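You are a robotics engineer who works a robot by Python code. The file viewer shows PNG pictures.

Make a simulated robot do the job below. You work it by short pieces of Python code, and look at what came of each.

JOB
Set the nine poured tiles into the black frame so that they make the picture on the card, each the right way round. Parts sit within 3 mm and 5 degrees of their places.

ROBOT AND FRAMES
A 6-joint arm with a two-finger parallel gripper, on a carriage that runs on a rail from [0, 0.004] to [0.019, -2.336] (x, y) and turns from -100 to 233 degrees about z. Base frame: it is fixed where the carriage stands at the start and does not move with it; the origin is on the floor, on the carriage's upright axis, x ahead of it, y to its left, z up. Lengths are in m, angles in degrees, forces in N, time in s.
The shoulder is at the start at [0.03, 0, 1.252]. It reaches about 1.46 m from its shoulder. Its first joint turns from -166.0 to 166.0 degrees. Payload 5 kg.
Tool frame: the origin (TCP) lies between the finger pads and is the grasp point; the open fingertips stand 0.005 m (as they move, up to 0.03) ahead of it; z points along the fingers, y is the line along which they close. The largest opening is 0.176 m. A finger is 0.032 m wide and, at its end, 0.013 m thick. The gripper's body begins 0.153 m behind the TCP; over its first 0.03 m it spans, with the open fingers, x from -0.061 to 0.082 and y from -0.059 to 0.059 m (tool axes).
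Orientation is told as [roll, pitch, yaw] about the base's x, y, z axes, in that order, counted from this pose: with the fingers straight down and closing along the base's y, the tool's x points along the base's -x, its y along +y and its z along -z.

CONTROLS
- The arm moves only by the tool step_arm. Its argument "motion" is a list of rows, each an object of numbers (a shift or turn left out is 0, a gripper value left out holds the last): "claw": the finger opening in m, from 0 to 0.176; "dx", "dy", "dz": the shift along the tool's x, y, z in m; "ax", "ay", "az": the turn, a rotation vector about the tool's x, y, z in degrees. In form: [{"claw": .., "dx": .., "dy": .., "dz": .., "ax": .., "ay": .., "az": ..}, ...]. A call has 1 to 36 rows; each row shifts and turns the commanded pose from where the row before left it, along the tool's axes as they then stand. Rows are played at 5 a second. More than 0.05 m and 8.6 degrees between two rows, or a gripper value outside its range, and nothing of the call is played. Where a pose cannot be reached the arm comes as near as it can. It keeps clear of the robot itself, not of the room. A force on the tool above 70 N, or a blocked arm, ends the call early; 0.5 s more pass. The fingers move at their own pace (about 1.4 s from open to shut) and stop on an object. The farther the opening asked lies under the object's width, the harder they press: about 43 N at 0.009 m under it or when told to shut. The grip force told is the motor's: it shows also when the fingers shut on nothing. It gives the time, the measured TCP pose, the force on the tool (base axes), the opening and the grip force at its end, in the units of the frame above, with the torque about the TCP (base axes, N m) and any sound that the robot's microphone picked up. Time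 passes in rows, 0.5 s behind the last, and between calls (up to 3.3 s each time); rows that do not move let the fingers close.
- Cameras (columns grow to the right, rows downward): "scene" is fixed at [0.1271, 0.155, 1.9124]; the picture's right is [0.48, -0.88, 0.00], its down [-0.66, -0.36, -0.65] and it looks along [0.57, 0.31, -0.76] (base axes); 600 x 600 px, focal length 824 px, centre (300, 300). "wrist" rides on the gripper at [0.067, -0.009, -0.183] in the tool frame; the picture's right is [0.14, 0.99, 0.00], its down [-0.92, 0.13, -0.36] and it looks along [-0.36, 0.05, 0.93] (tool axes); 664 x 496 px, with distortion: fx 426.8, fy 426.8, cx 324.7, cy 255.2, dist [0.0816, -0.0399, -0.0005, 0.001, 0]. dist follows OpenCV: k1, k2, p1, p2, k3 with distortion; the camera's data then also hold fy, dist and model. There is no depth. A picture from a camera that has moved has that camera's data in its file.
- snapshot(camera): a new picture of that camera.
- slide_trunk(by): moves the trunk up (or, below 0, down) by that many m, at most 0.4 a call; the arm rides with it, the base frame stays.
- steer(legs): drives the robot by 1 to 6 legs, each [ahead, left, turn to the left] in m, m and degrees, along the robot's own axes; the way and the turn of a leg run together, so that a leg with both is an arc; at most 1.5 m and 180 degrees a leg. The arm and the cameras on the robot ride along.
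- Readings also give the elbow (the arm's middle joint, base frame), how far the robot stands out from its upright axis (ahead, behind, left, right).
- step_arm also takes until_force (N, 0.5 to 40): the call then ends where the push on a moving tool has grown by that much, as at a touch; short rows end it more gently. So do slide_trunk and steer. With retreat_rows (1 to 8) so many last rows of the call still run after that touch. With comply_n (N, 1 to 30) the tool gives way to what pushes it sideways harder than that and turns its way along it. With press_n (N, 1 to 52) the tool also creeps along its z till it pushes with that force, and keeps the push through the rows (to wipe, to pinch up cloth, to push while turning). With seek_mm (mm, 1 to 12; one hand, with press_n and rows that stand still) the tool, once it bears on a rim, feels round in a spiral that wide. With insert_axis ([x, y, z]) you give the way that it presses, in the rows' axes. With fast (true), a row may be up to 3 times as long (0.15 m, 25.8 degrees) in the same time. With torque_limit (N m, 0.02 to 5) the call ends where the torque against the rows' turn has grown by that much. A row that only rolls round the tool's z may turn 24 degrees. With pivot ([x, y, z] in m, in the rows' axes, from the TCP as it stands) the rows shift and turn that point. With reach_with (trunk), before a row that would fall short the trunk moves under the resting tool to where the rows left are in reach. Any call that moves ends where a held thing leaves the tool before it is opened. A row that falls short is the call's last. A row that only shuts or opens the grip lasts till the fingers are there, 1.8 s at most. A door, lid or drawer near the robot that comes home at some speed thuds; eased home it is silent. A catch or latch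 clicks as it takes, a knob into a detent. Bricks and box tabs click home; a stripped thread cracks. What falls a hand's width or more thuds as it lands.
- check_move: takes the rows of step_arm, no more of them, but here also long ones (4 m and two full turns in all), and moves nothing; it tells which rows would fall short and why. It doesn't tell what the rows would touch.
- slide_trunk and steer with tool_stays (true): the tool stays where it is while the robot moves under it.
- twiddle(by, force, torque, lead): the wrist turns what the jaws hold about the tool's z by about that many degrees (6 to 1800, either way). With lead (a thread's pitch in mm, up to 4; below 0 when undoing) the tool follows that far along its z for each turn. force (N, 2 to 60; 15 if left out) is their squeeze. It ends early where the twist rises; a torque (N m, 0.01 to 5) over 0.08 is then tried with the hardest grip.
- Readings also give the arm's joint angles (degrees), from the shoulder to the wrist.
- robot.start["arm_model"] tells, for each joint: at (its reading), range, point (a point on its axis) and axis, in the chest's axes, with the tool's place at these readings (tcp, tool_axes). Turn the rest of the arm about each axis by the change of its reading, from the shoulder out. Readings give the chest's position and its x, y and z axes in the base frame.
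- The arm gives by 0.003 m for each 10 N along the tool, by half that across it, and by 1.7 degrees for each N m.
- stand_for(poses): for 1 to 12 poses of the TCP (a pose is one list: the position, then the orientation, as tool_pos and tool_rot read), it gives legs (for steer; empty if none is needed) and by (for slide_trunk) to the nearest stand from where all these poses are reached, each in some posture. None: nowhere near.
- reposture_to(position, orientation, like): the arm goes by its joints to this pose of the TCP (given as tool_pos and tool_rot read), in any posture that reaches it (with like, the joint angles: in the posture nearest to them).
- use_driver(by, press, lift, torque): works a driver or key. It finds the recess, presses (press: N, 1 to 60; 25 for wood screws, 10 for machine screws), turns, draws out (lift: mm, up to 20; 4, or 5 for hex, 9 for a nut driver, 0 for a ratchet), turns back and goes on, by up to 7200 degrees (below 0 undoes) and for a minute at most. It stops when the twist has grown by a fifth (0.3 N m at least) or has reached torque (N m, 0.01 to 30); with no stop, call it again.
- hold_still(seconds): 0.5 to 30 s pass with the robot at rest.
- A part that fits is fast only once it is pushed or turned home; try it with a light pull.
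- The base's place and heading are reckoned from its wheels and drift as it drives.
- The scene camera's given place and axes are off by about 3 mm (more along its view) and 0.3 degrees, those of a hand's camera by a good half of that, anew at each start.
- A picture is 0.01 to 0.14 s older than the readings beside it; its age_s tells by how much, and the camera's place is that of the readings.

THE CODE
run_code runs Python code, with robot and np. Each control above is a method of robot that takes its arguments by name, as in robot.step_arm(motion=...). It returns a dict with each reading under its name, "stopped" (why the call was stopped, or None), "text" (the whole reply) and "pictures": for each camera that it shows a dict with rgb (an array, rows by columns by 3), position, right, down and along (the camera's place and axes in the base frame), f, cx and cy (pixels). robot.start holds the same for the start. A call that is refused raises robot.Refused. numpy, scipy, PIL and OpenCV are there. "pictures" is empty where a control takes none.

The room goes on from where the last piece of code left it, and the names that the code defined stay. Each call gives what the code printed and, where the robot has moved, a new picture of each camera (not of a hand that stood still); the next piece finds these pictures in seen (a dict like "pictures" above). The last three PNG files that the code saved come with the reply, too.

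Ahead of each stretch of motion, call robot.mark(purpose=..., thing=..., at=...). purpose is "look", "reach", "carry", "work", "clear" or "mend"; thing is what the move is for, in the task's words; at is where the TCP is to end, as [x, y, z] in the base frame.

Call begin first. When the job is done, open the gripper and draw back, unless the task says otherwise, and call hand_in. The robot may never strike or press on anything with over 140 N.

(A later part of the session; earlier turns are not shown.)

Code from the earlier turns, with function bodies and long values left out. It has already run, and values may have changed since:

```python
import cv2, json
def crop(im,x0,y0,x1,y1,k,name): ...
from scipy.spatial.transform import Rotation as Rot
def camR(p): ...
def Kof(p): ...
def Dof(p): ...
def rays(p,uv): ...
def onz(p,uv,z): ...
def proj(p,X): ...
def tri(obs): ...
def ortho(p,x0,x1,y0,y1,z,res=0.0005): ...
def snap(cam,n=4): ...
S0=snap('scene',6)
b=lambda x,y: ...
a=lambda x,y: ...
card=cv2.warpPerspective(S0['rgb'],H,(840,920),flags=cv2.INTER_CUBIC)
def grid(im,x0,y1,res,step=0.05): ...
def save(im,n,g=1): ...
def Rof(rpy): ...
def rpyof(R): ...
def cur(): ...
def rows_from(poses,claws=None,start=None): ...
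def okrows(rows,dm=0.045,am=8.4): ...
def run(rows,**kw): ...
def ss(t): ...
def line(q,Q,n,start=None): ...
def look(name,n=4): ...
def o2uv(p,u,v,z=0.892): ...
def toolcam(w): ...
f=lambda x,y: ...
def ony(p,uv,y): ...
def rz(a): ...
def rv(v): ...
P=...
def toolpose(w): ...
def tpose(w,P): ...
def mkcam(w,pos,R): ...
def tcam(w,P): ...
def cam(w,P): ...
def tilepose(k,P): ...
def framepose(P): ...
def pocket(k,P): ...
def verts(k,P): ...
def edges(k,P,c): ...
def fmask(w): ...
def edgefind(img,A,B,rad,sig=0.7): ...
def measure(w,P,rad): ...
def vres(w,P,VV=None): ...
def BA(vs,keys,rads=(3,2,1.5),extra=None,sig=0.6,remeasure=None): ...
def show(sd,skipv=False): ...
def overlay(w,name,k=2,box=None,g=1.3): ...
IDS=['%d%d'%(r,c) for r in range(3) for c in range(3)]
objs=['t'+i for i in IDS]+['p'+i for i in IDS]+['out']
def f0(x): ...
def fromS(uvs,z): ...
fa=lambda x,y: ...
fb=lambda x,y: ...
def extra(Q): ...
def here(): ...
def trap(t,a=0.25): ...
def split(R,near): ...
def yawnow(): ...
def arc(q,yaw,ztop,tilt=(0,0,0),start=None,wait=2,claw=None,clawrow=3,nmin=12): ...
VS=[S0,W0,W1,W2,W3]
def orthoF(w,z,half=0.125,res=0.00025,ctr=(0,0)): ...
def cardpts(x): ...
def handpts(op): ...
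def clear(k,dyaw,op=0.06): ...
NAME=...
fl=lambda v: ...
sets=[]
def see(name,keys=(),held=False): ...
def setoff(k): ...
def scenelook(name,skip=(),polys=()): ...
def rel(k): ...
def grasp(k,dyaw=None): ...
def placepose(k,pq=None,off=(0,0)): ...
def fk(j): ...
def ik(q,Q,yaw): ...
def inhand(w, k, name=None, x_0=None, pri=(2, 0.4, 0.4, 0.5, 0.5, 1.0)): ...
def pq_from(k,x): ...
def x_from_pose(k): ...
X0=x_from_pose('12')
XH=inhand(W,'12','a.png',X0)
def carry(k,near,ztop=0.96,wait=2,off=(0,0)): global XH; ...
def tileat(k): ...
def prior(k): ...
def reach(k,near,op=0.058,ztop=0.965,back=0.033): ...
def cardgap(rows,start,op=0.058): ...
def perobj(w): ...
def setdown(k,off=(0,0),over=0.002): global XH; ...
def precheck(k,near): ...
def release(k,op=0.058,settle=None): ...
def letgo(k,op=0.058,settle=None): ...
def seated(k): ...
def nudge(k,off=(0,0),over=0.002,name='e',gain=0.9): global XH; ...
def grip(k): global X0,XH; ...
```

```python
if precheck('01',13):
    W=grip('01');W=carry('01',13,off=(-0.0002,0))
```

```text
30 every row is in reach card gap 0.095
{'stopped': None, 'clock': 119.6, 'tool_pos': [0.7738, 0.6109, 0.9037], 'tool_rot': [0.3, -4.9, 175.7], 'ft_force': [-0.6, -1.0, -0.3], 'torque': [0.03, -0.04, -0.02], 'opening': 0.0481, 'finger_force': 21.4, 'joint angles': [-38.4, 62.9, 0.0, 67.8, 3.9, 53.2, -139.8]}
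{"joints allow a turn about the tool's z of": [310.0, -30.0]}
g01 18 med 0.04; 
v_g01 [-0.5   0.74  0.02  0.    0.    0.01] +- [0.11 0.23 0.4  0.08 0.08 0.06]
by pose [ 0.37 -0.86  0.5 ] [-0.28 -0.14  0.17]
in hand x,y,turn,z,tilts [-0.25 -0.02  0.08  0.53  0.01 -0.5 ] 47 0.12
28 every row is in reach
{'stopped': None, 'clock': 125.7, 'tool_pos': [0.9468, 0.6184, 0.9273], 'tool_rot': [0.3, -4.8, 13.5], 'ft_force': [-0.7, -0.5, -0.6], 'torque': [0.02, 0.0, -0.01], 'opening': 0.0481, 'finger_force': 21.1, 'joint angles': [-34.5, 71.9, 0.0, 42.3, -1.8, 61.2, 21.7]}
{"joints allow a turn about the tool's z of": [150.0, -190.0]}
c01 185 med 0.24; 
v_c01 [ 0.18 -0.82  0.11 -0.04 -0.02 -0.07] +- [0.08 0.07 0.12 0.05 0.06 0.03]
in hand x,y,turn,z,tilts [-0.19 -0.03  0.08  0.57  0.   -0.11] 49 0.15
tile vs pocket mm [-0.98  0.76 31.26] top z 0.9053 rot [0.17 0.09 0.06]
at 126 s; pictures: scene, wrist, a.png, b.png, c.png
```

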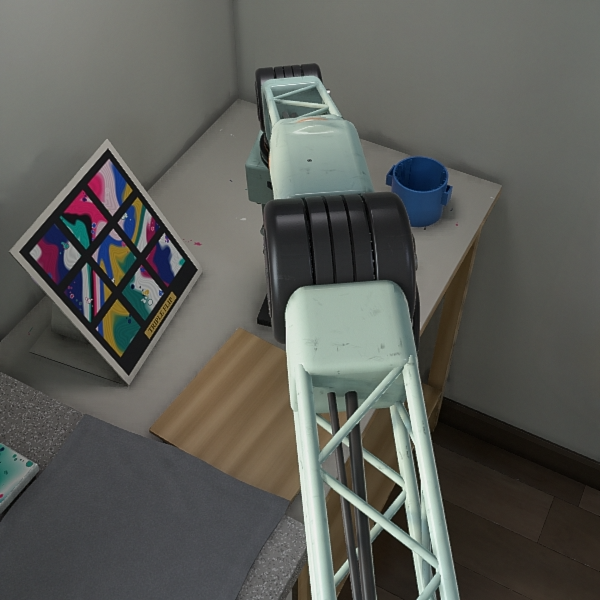

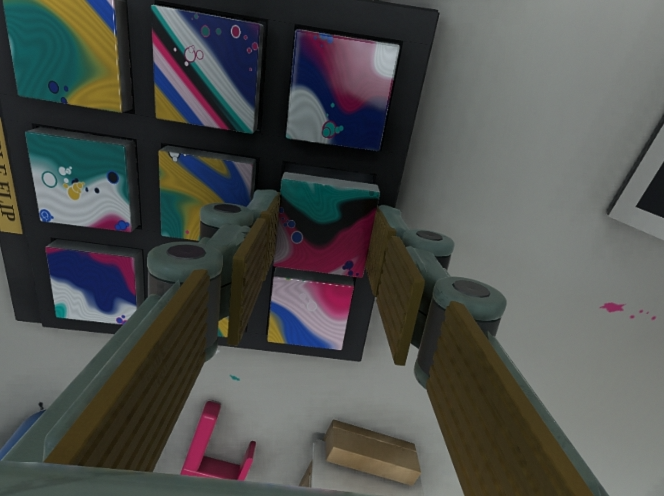

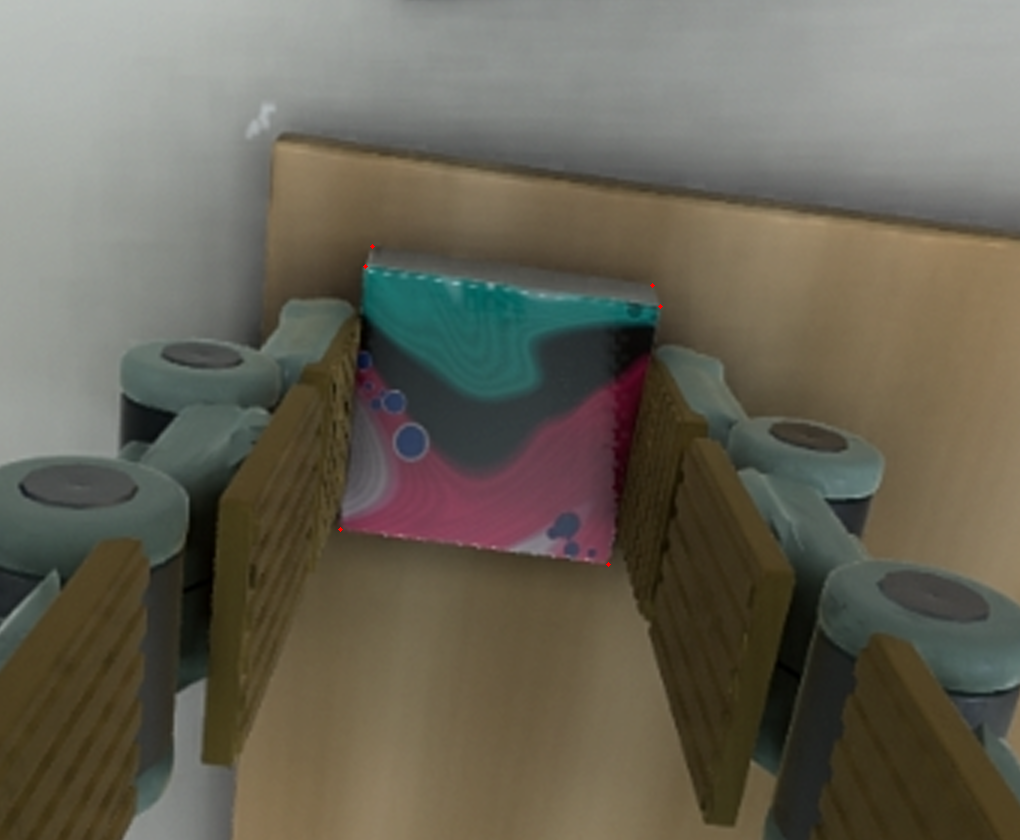

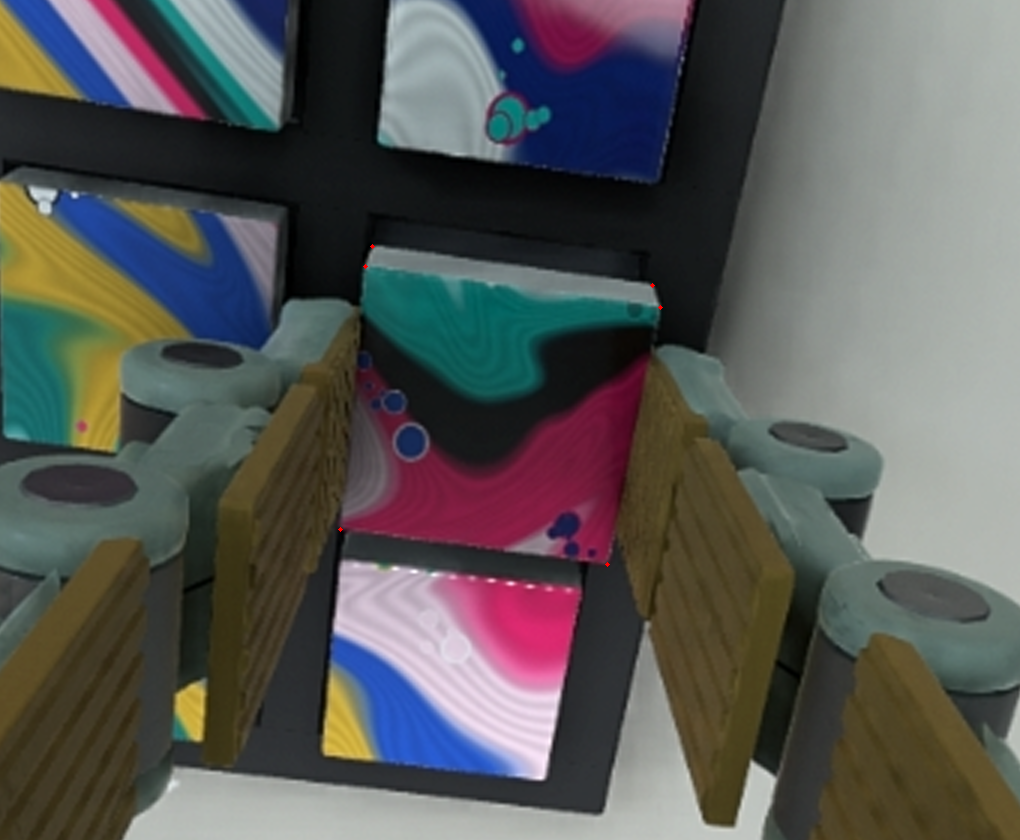

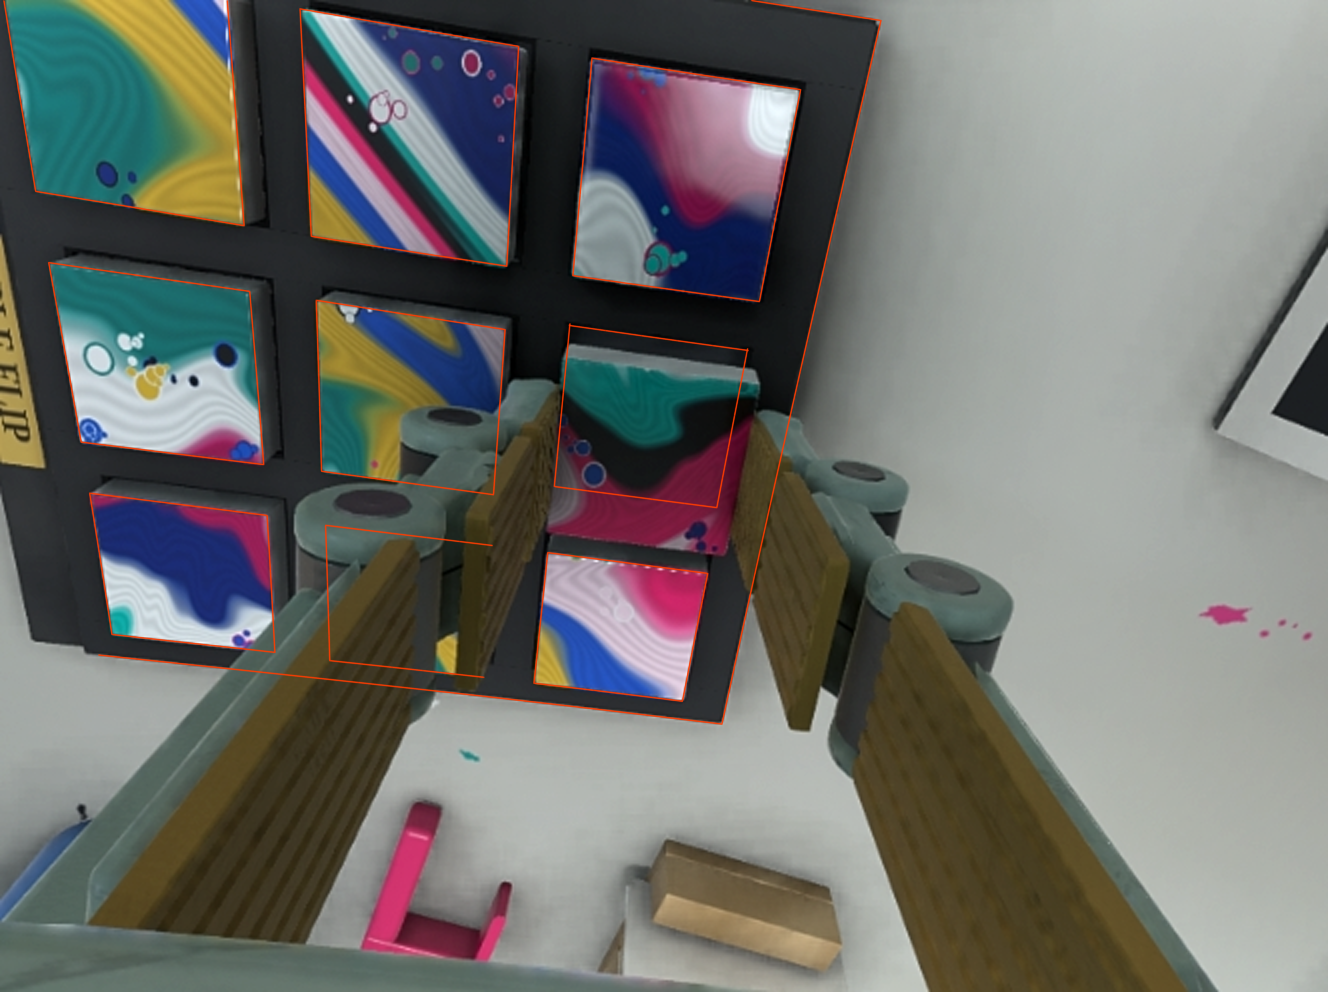

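```python
W=setdown('01',off=(-0.0003,0))
if seated('01'):
    p,R=cur();end=np.array([0.82,0.51,1.09]);Q=Rof([0,0,13.5]);v=Rot.from_matrix(Q@R.T).as_rotvec()
    robot.mark(purpose='clear',thing=NAME['01'],at=fl(end))
    po=[(p+[0,0,d],R) for d in(0.003,0.009,0.02)];a0=po[-1][0];a1=a0+[0,0,0.09];n=11
    for i in range(1,n+1):
        t=np.sin(i/n*np.pi/2)*0.6+0.4*ss(i/n);po.append(((1-t)**2*a0+2*t*(1-t)*a1+t*t*end,Rot.from_rotvec(v*t).as_matrix()@R))
    run([{'claw':0.052}]+rows_from(po,[0.176 if i==4 else None for i in range(len(po))]))
    k='01';P['s'+k]=np.r_[pocket(k,P)[0][:2]*1000,P['frame'][3]];objs.remove('p'+k);objs.append('s'+k);sets.append('s'+k)
    WF=look('final',6);WF['objs']=list(objs)
    overlay(WF,'c.png',2)
```

```text
aim [0.9467 0.6169 0.9045]
{'stopped': None, 'clock': 127.8, 'tool_pos': [0.9475, 0.6166, 0.9064], 'tool_rot': [0.2, -5.0, 13.5], 'ft_force': [-0.4, 0.4, 2.1], 'torque': [-0.06, -0.03, -0.02], 'opening': 0.0481, 'finger_force': 20.8, 'joint angles': [-34.4, 73.0, 0.0, 42.3, -1.8, 60.1, 21.7]}
{"joints allow a turn about the tool's z of": [150.0, -190.0]}
d01 177 med 0.25; 
v_d01 [-0.51  0.06  0.06  0.02 -0.03 -0.05] +- [0.06 0.05 0.11 0.05 0.06 0.03]
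in hand x,y,turn,z,tilts [-0.55  0.04 -0.03  0.74  0.04 -0.89] 49 0.19
tile vs pocket mm [-0.97 -0.16 10.59] top z 0.8846 rot [ 0.2  -0.82 -0.03]
{'stopped': None, 'clock': 131.6, 'tool_pos': [0.8213, 0.5122, 1.0907], 'tool_rot': [-0.4, 0.4, 13.8], 'ft_force': [0.3, 0.0, 0.2], 'torque': [0.0, 0.01, -0.03], 'opening': 0.1757, 'finger_force': 0.2, 'joint angles': [-33.0, 49.7, 0.0, 72.9, -0.3, 57.9, 19.5]}
{"joints allow a turn about the tool's z of": [150.0, -190.0]}
at 132 s; pictures: scene, wrist, b.png, c.png
```

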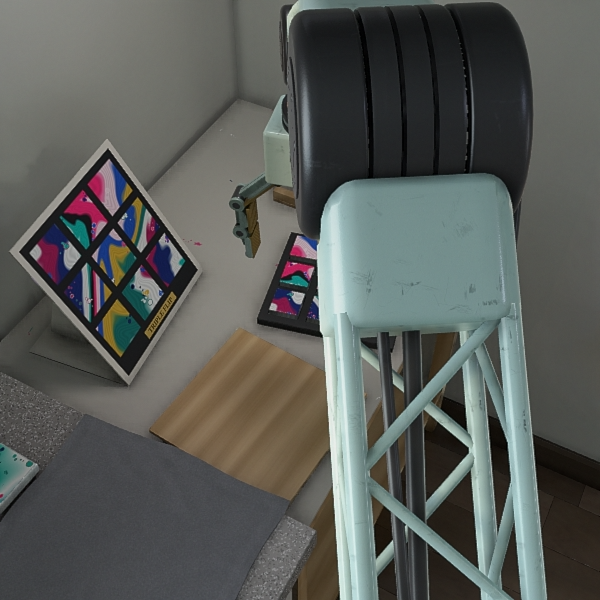

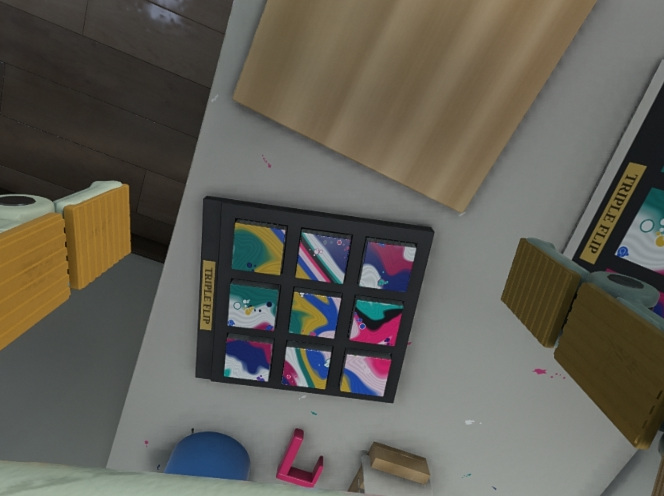

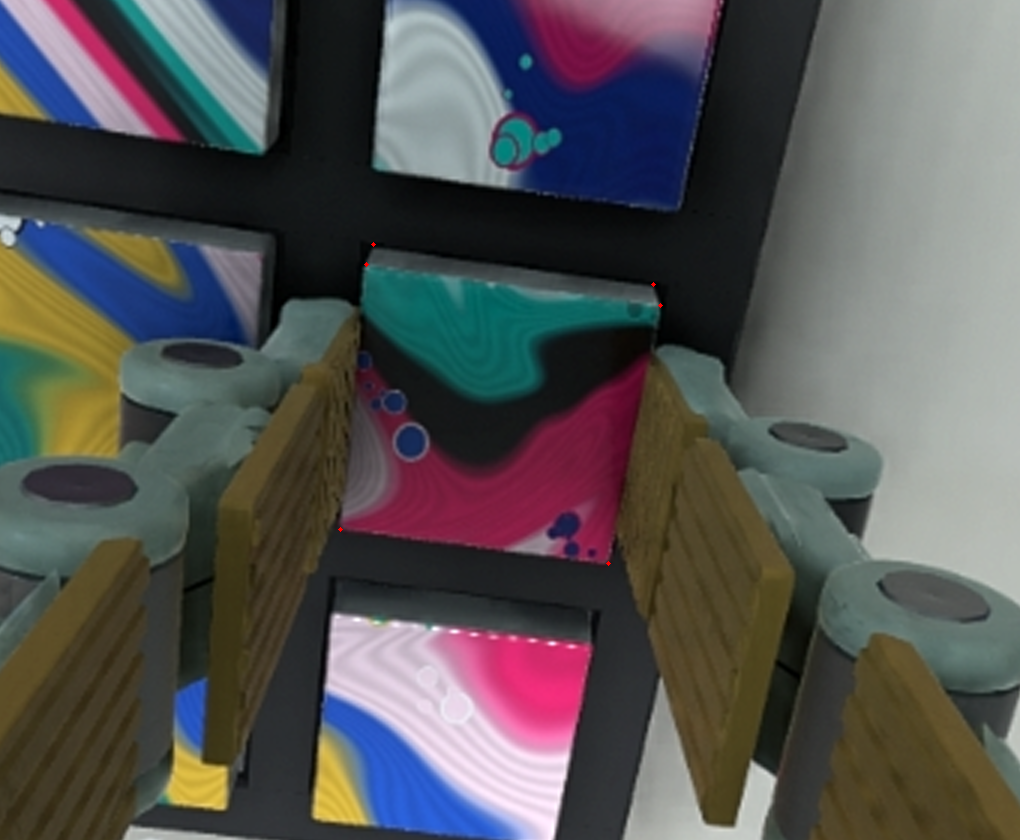

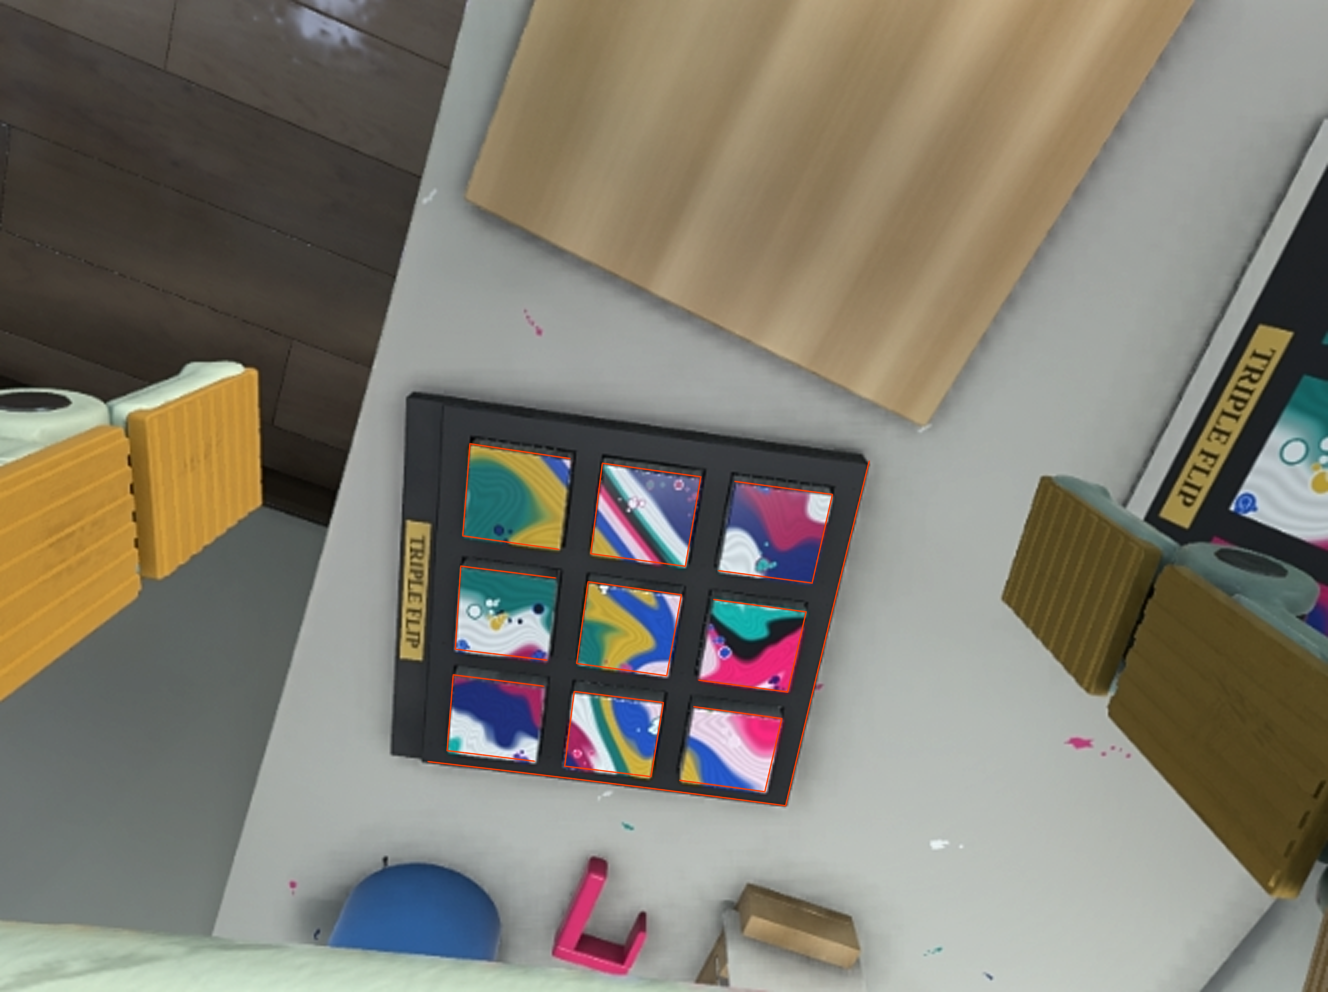

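```python
BA([WF],sets,rads=(2,1.5))
for k in IDS:setoff(k)
o=orthoF(WF,P['setz'][0]/1000,0.125,0.00025)
for r_ in range(3):
    for c_ in range(3):
        cx,cy=500+(c_-1)*256,500+(r_-1)*256;t=cv2.resize(o[cy-90:cy+90,cx-90:cx+90],(32,32),interpolation=cv2.INTER_AREA).astype(float)
        ux,uy=164+257*c_,167+260*r_;u=cv2.resize(card[uy-101:uy+101,ux-101:ux+101],(32,32),interpolation=cv2.INTER_AREA).astype(float)
        print(r_,c_,'match at 0/90/180/270:',[round(np.corrcoef((np.rot90(t,j)-t.mean((0,1))).ravel(),(u-u.mean((0,1))).ravel())[0,1].item(),2) for j in range(4)])
save(np.hstack([cv2.resize(o,(700,700))*1.2,cv2.resize(card,(640,700))*1.6]),'a.png')
# free height and tilt of each tile over all pictures
SF=scenelook('SF',polys=[[[316,0],[600,0],[600,600],[316,600]]]);Pk={k:v.copy() for k,v in P.items()}
for k in sets:P[k]=np.r_[P[k],P['setz'][0],0,0]
sd=BA([w for w in VS if any(o_[0]=='s' for o_ in w['objs'])]+[WF,SF],sets,rads=(1.5,),remeasure=[WF,SF])
for k in IDS:print(k,'z, tilts',P['s'+k][3:].round(1),'+-',sd['s'+k][3:].round(1))
P.update(Pk)
save(np.abs(SF['rgb'].astype(int)-S0['rgb']),'b.png',3)
```

```text
final 277 med 0.10; 
set 00 off (right, up) mm [ 0.32 -0.63] deg 0.27 z [884.7]
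set 01 off (right, up) mm [-0.62  0.02] deg 0.04 z [884.7]
set 02 off (right, up) mm [0.11 0.15] deg 0.24 z [884.7]
set 10 off (right, up) mm [ 0.71 -0.72] deg -0.32 z [884.7]
set 11 off (right, up) mm [-0.21 -0.26] deg -0.32 z [884.7]
set 12 off (right, up) mm [ 0.36 -0.62] deg 0.15 z [884.7]
set 20 off (right, up) mm [ 0.25 -0.26] deg -0.52 z [884.7]
set 21 off (right, up) mm [ 0.2  -0.23] deg 0.49 z [884.7]
set 22 off (right, up) mm [-0.43  0.15] deg 0.55 z [884.7]
0 0 match at 0/90/180/270: [0.96, -0.3, 0.33, -0.39]
0 1 match at 0/90/180/270: [0.99, 0.08, -0.43, 0.07]
0 2 match at 0/90/180/270: [1.0, -0.22, 0.06, -0.21]
1 0 match at 0/90/180/270: [0.9, -0.01, -0.36, -0.04]
1 1 match at 0/90/180/270: [0.99, 0.17, 0.06, 0.18]
1 2 match at 0/90/180/270: [0.99, -0.03, -0.34, -0.03]
2 0 match at 0/90/180/270: [0.99, -0.02, -0.24, 0.02]
2 1 match at 0/90/180/270: [0.99, 0.0, -0.56, 0.04]
2 2 match at 0/90/180/270: [0.98, 0.05, -0.46, 0.04]
r20 252 med 0.08; h12 153 med 0.18; S2 486 med 0.12; c12 156 med 0.07; r12 183 med 0.08; h00 266 med 0.13; c00 156 med 0.08; r00 199 med 0.09; h10 145 med 0.18; c10 262 med 0.09; r10 284 med 0.09; h22 140 med 0.16; c22 159 med 0.09; r22 179 med 0.08; h11 92 med 0.21; c11 189 med 0.17; r11 229 med 0.15; h02 124 med 0.20; c02 148 med 0.10; r02 166 med 0.10; h21 52 med 0.14; c21 212 med 0.16; r21 247 med 0.18; h01 68 med 0.20; c01 185 med 0.18; final 277 med 0.14; SF 96 med 0.15; 
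00 z, tilts [884.9  -0.7  -0.7] +- [0.1 0.2 0.3]
01 z, tilts [884.3  -0.7  -1.3] +- [1.2 2.  0.9]
02 z, tilts [885.1  -0.1  -0.5] +- [0.3 0.8 0.3]
10 z, tilts [884.8   0.1  -0.1] +- [0.1 0.4 0.4]
11 z, tilts [884.7   0.2  -0.2] +- [0.2 0.4 0.3]
12 z, tilts [884.4  -0.1  -0.2] +- [0.2 0.4 0.2]
20 z, tilts [884.7   0.1  -0.2] +- [0.1 0.2 0.2]
21 z, tilts [885.    0.4  -0. ] +- [0.3 0.4 0.4]
22 z, tilts [884.9   0.    0.3] +- [0.1 0.3 0.2]
at 132 s; pictures: a.png, b.png
```

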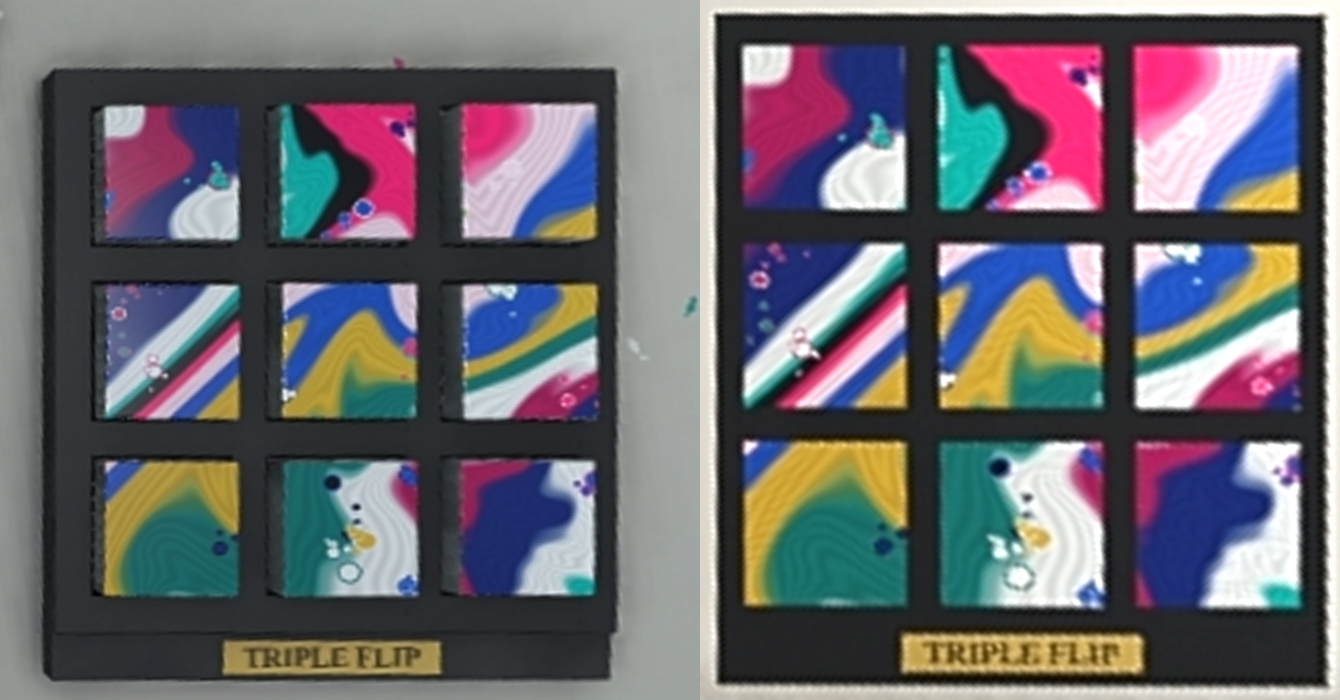

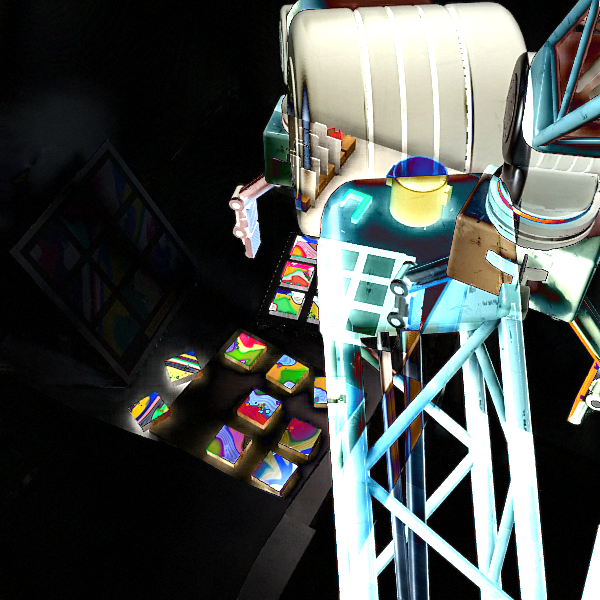

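Request:
hand_in()

```text
Handed in.
```

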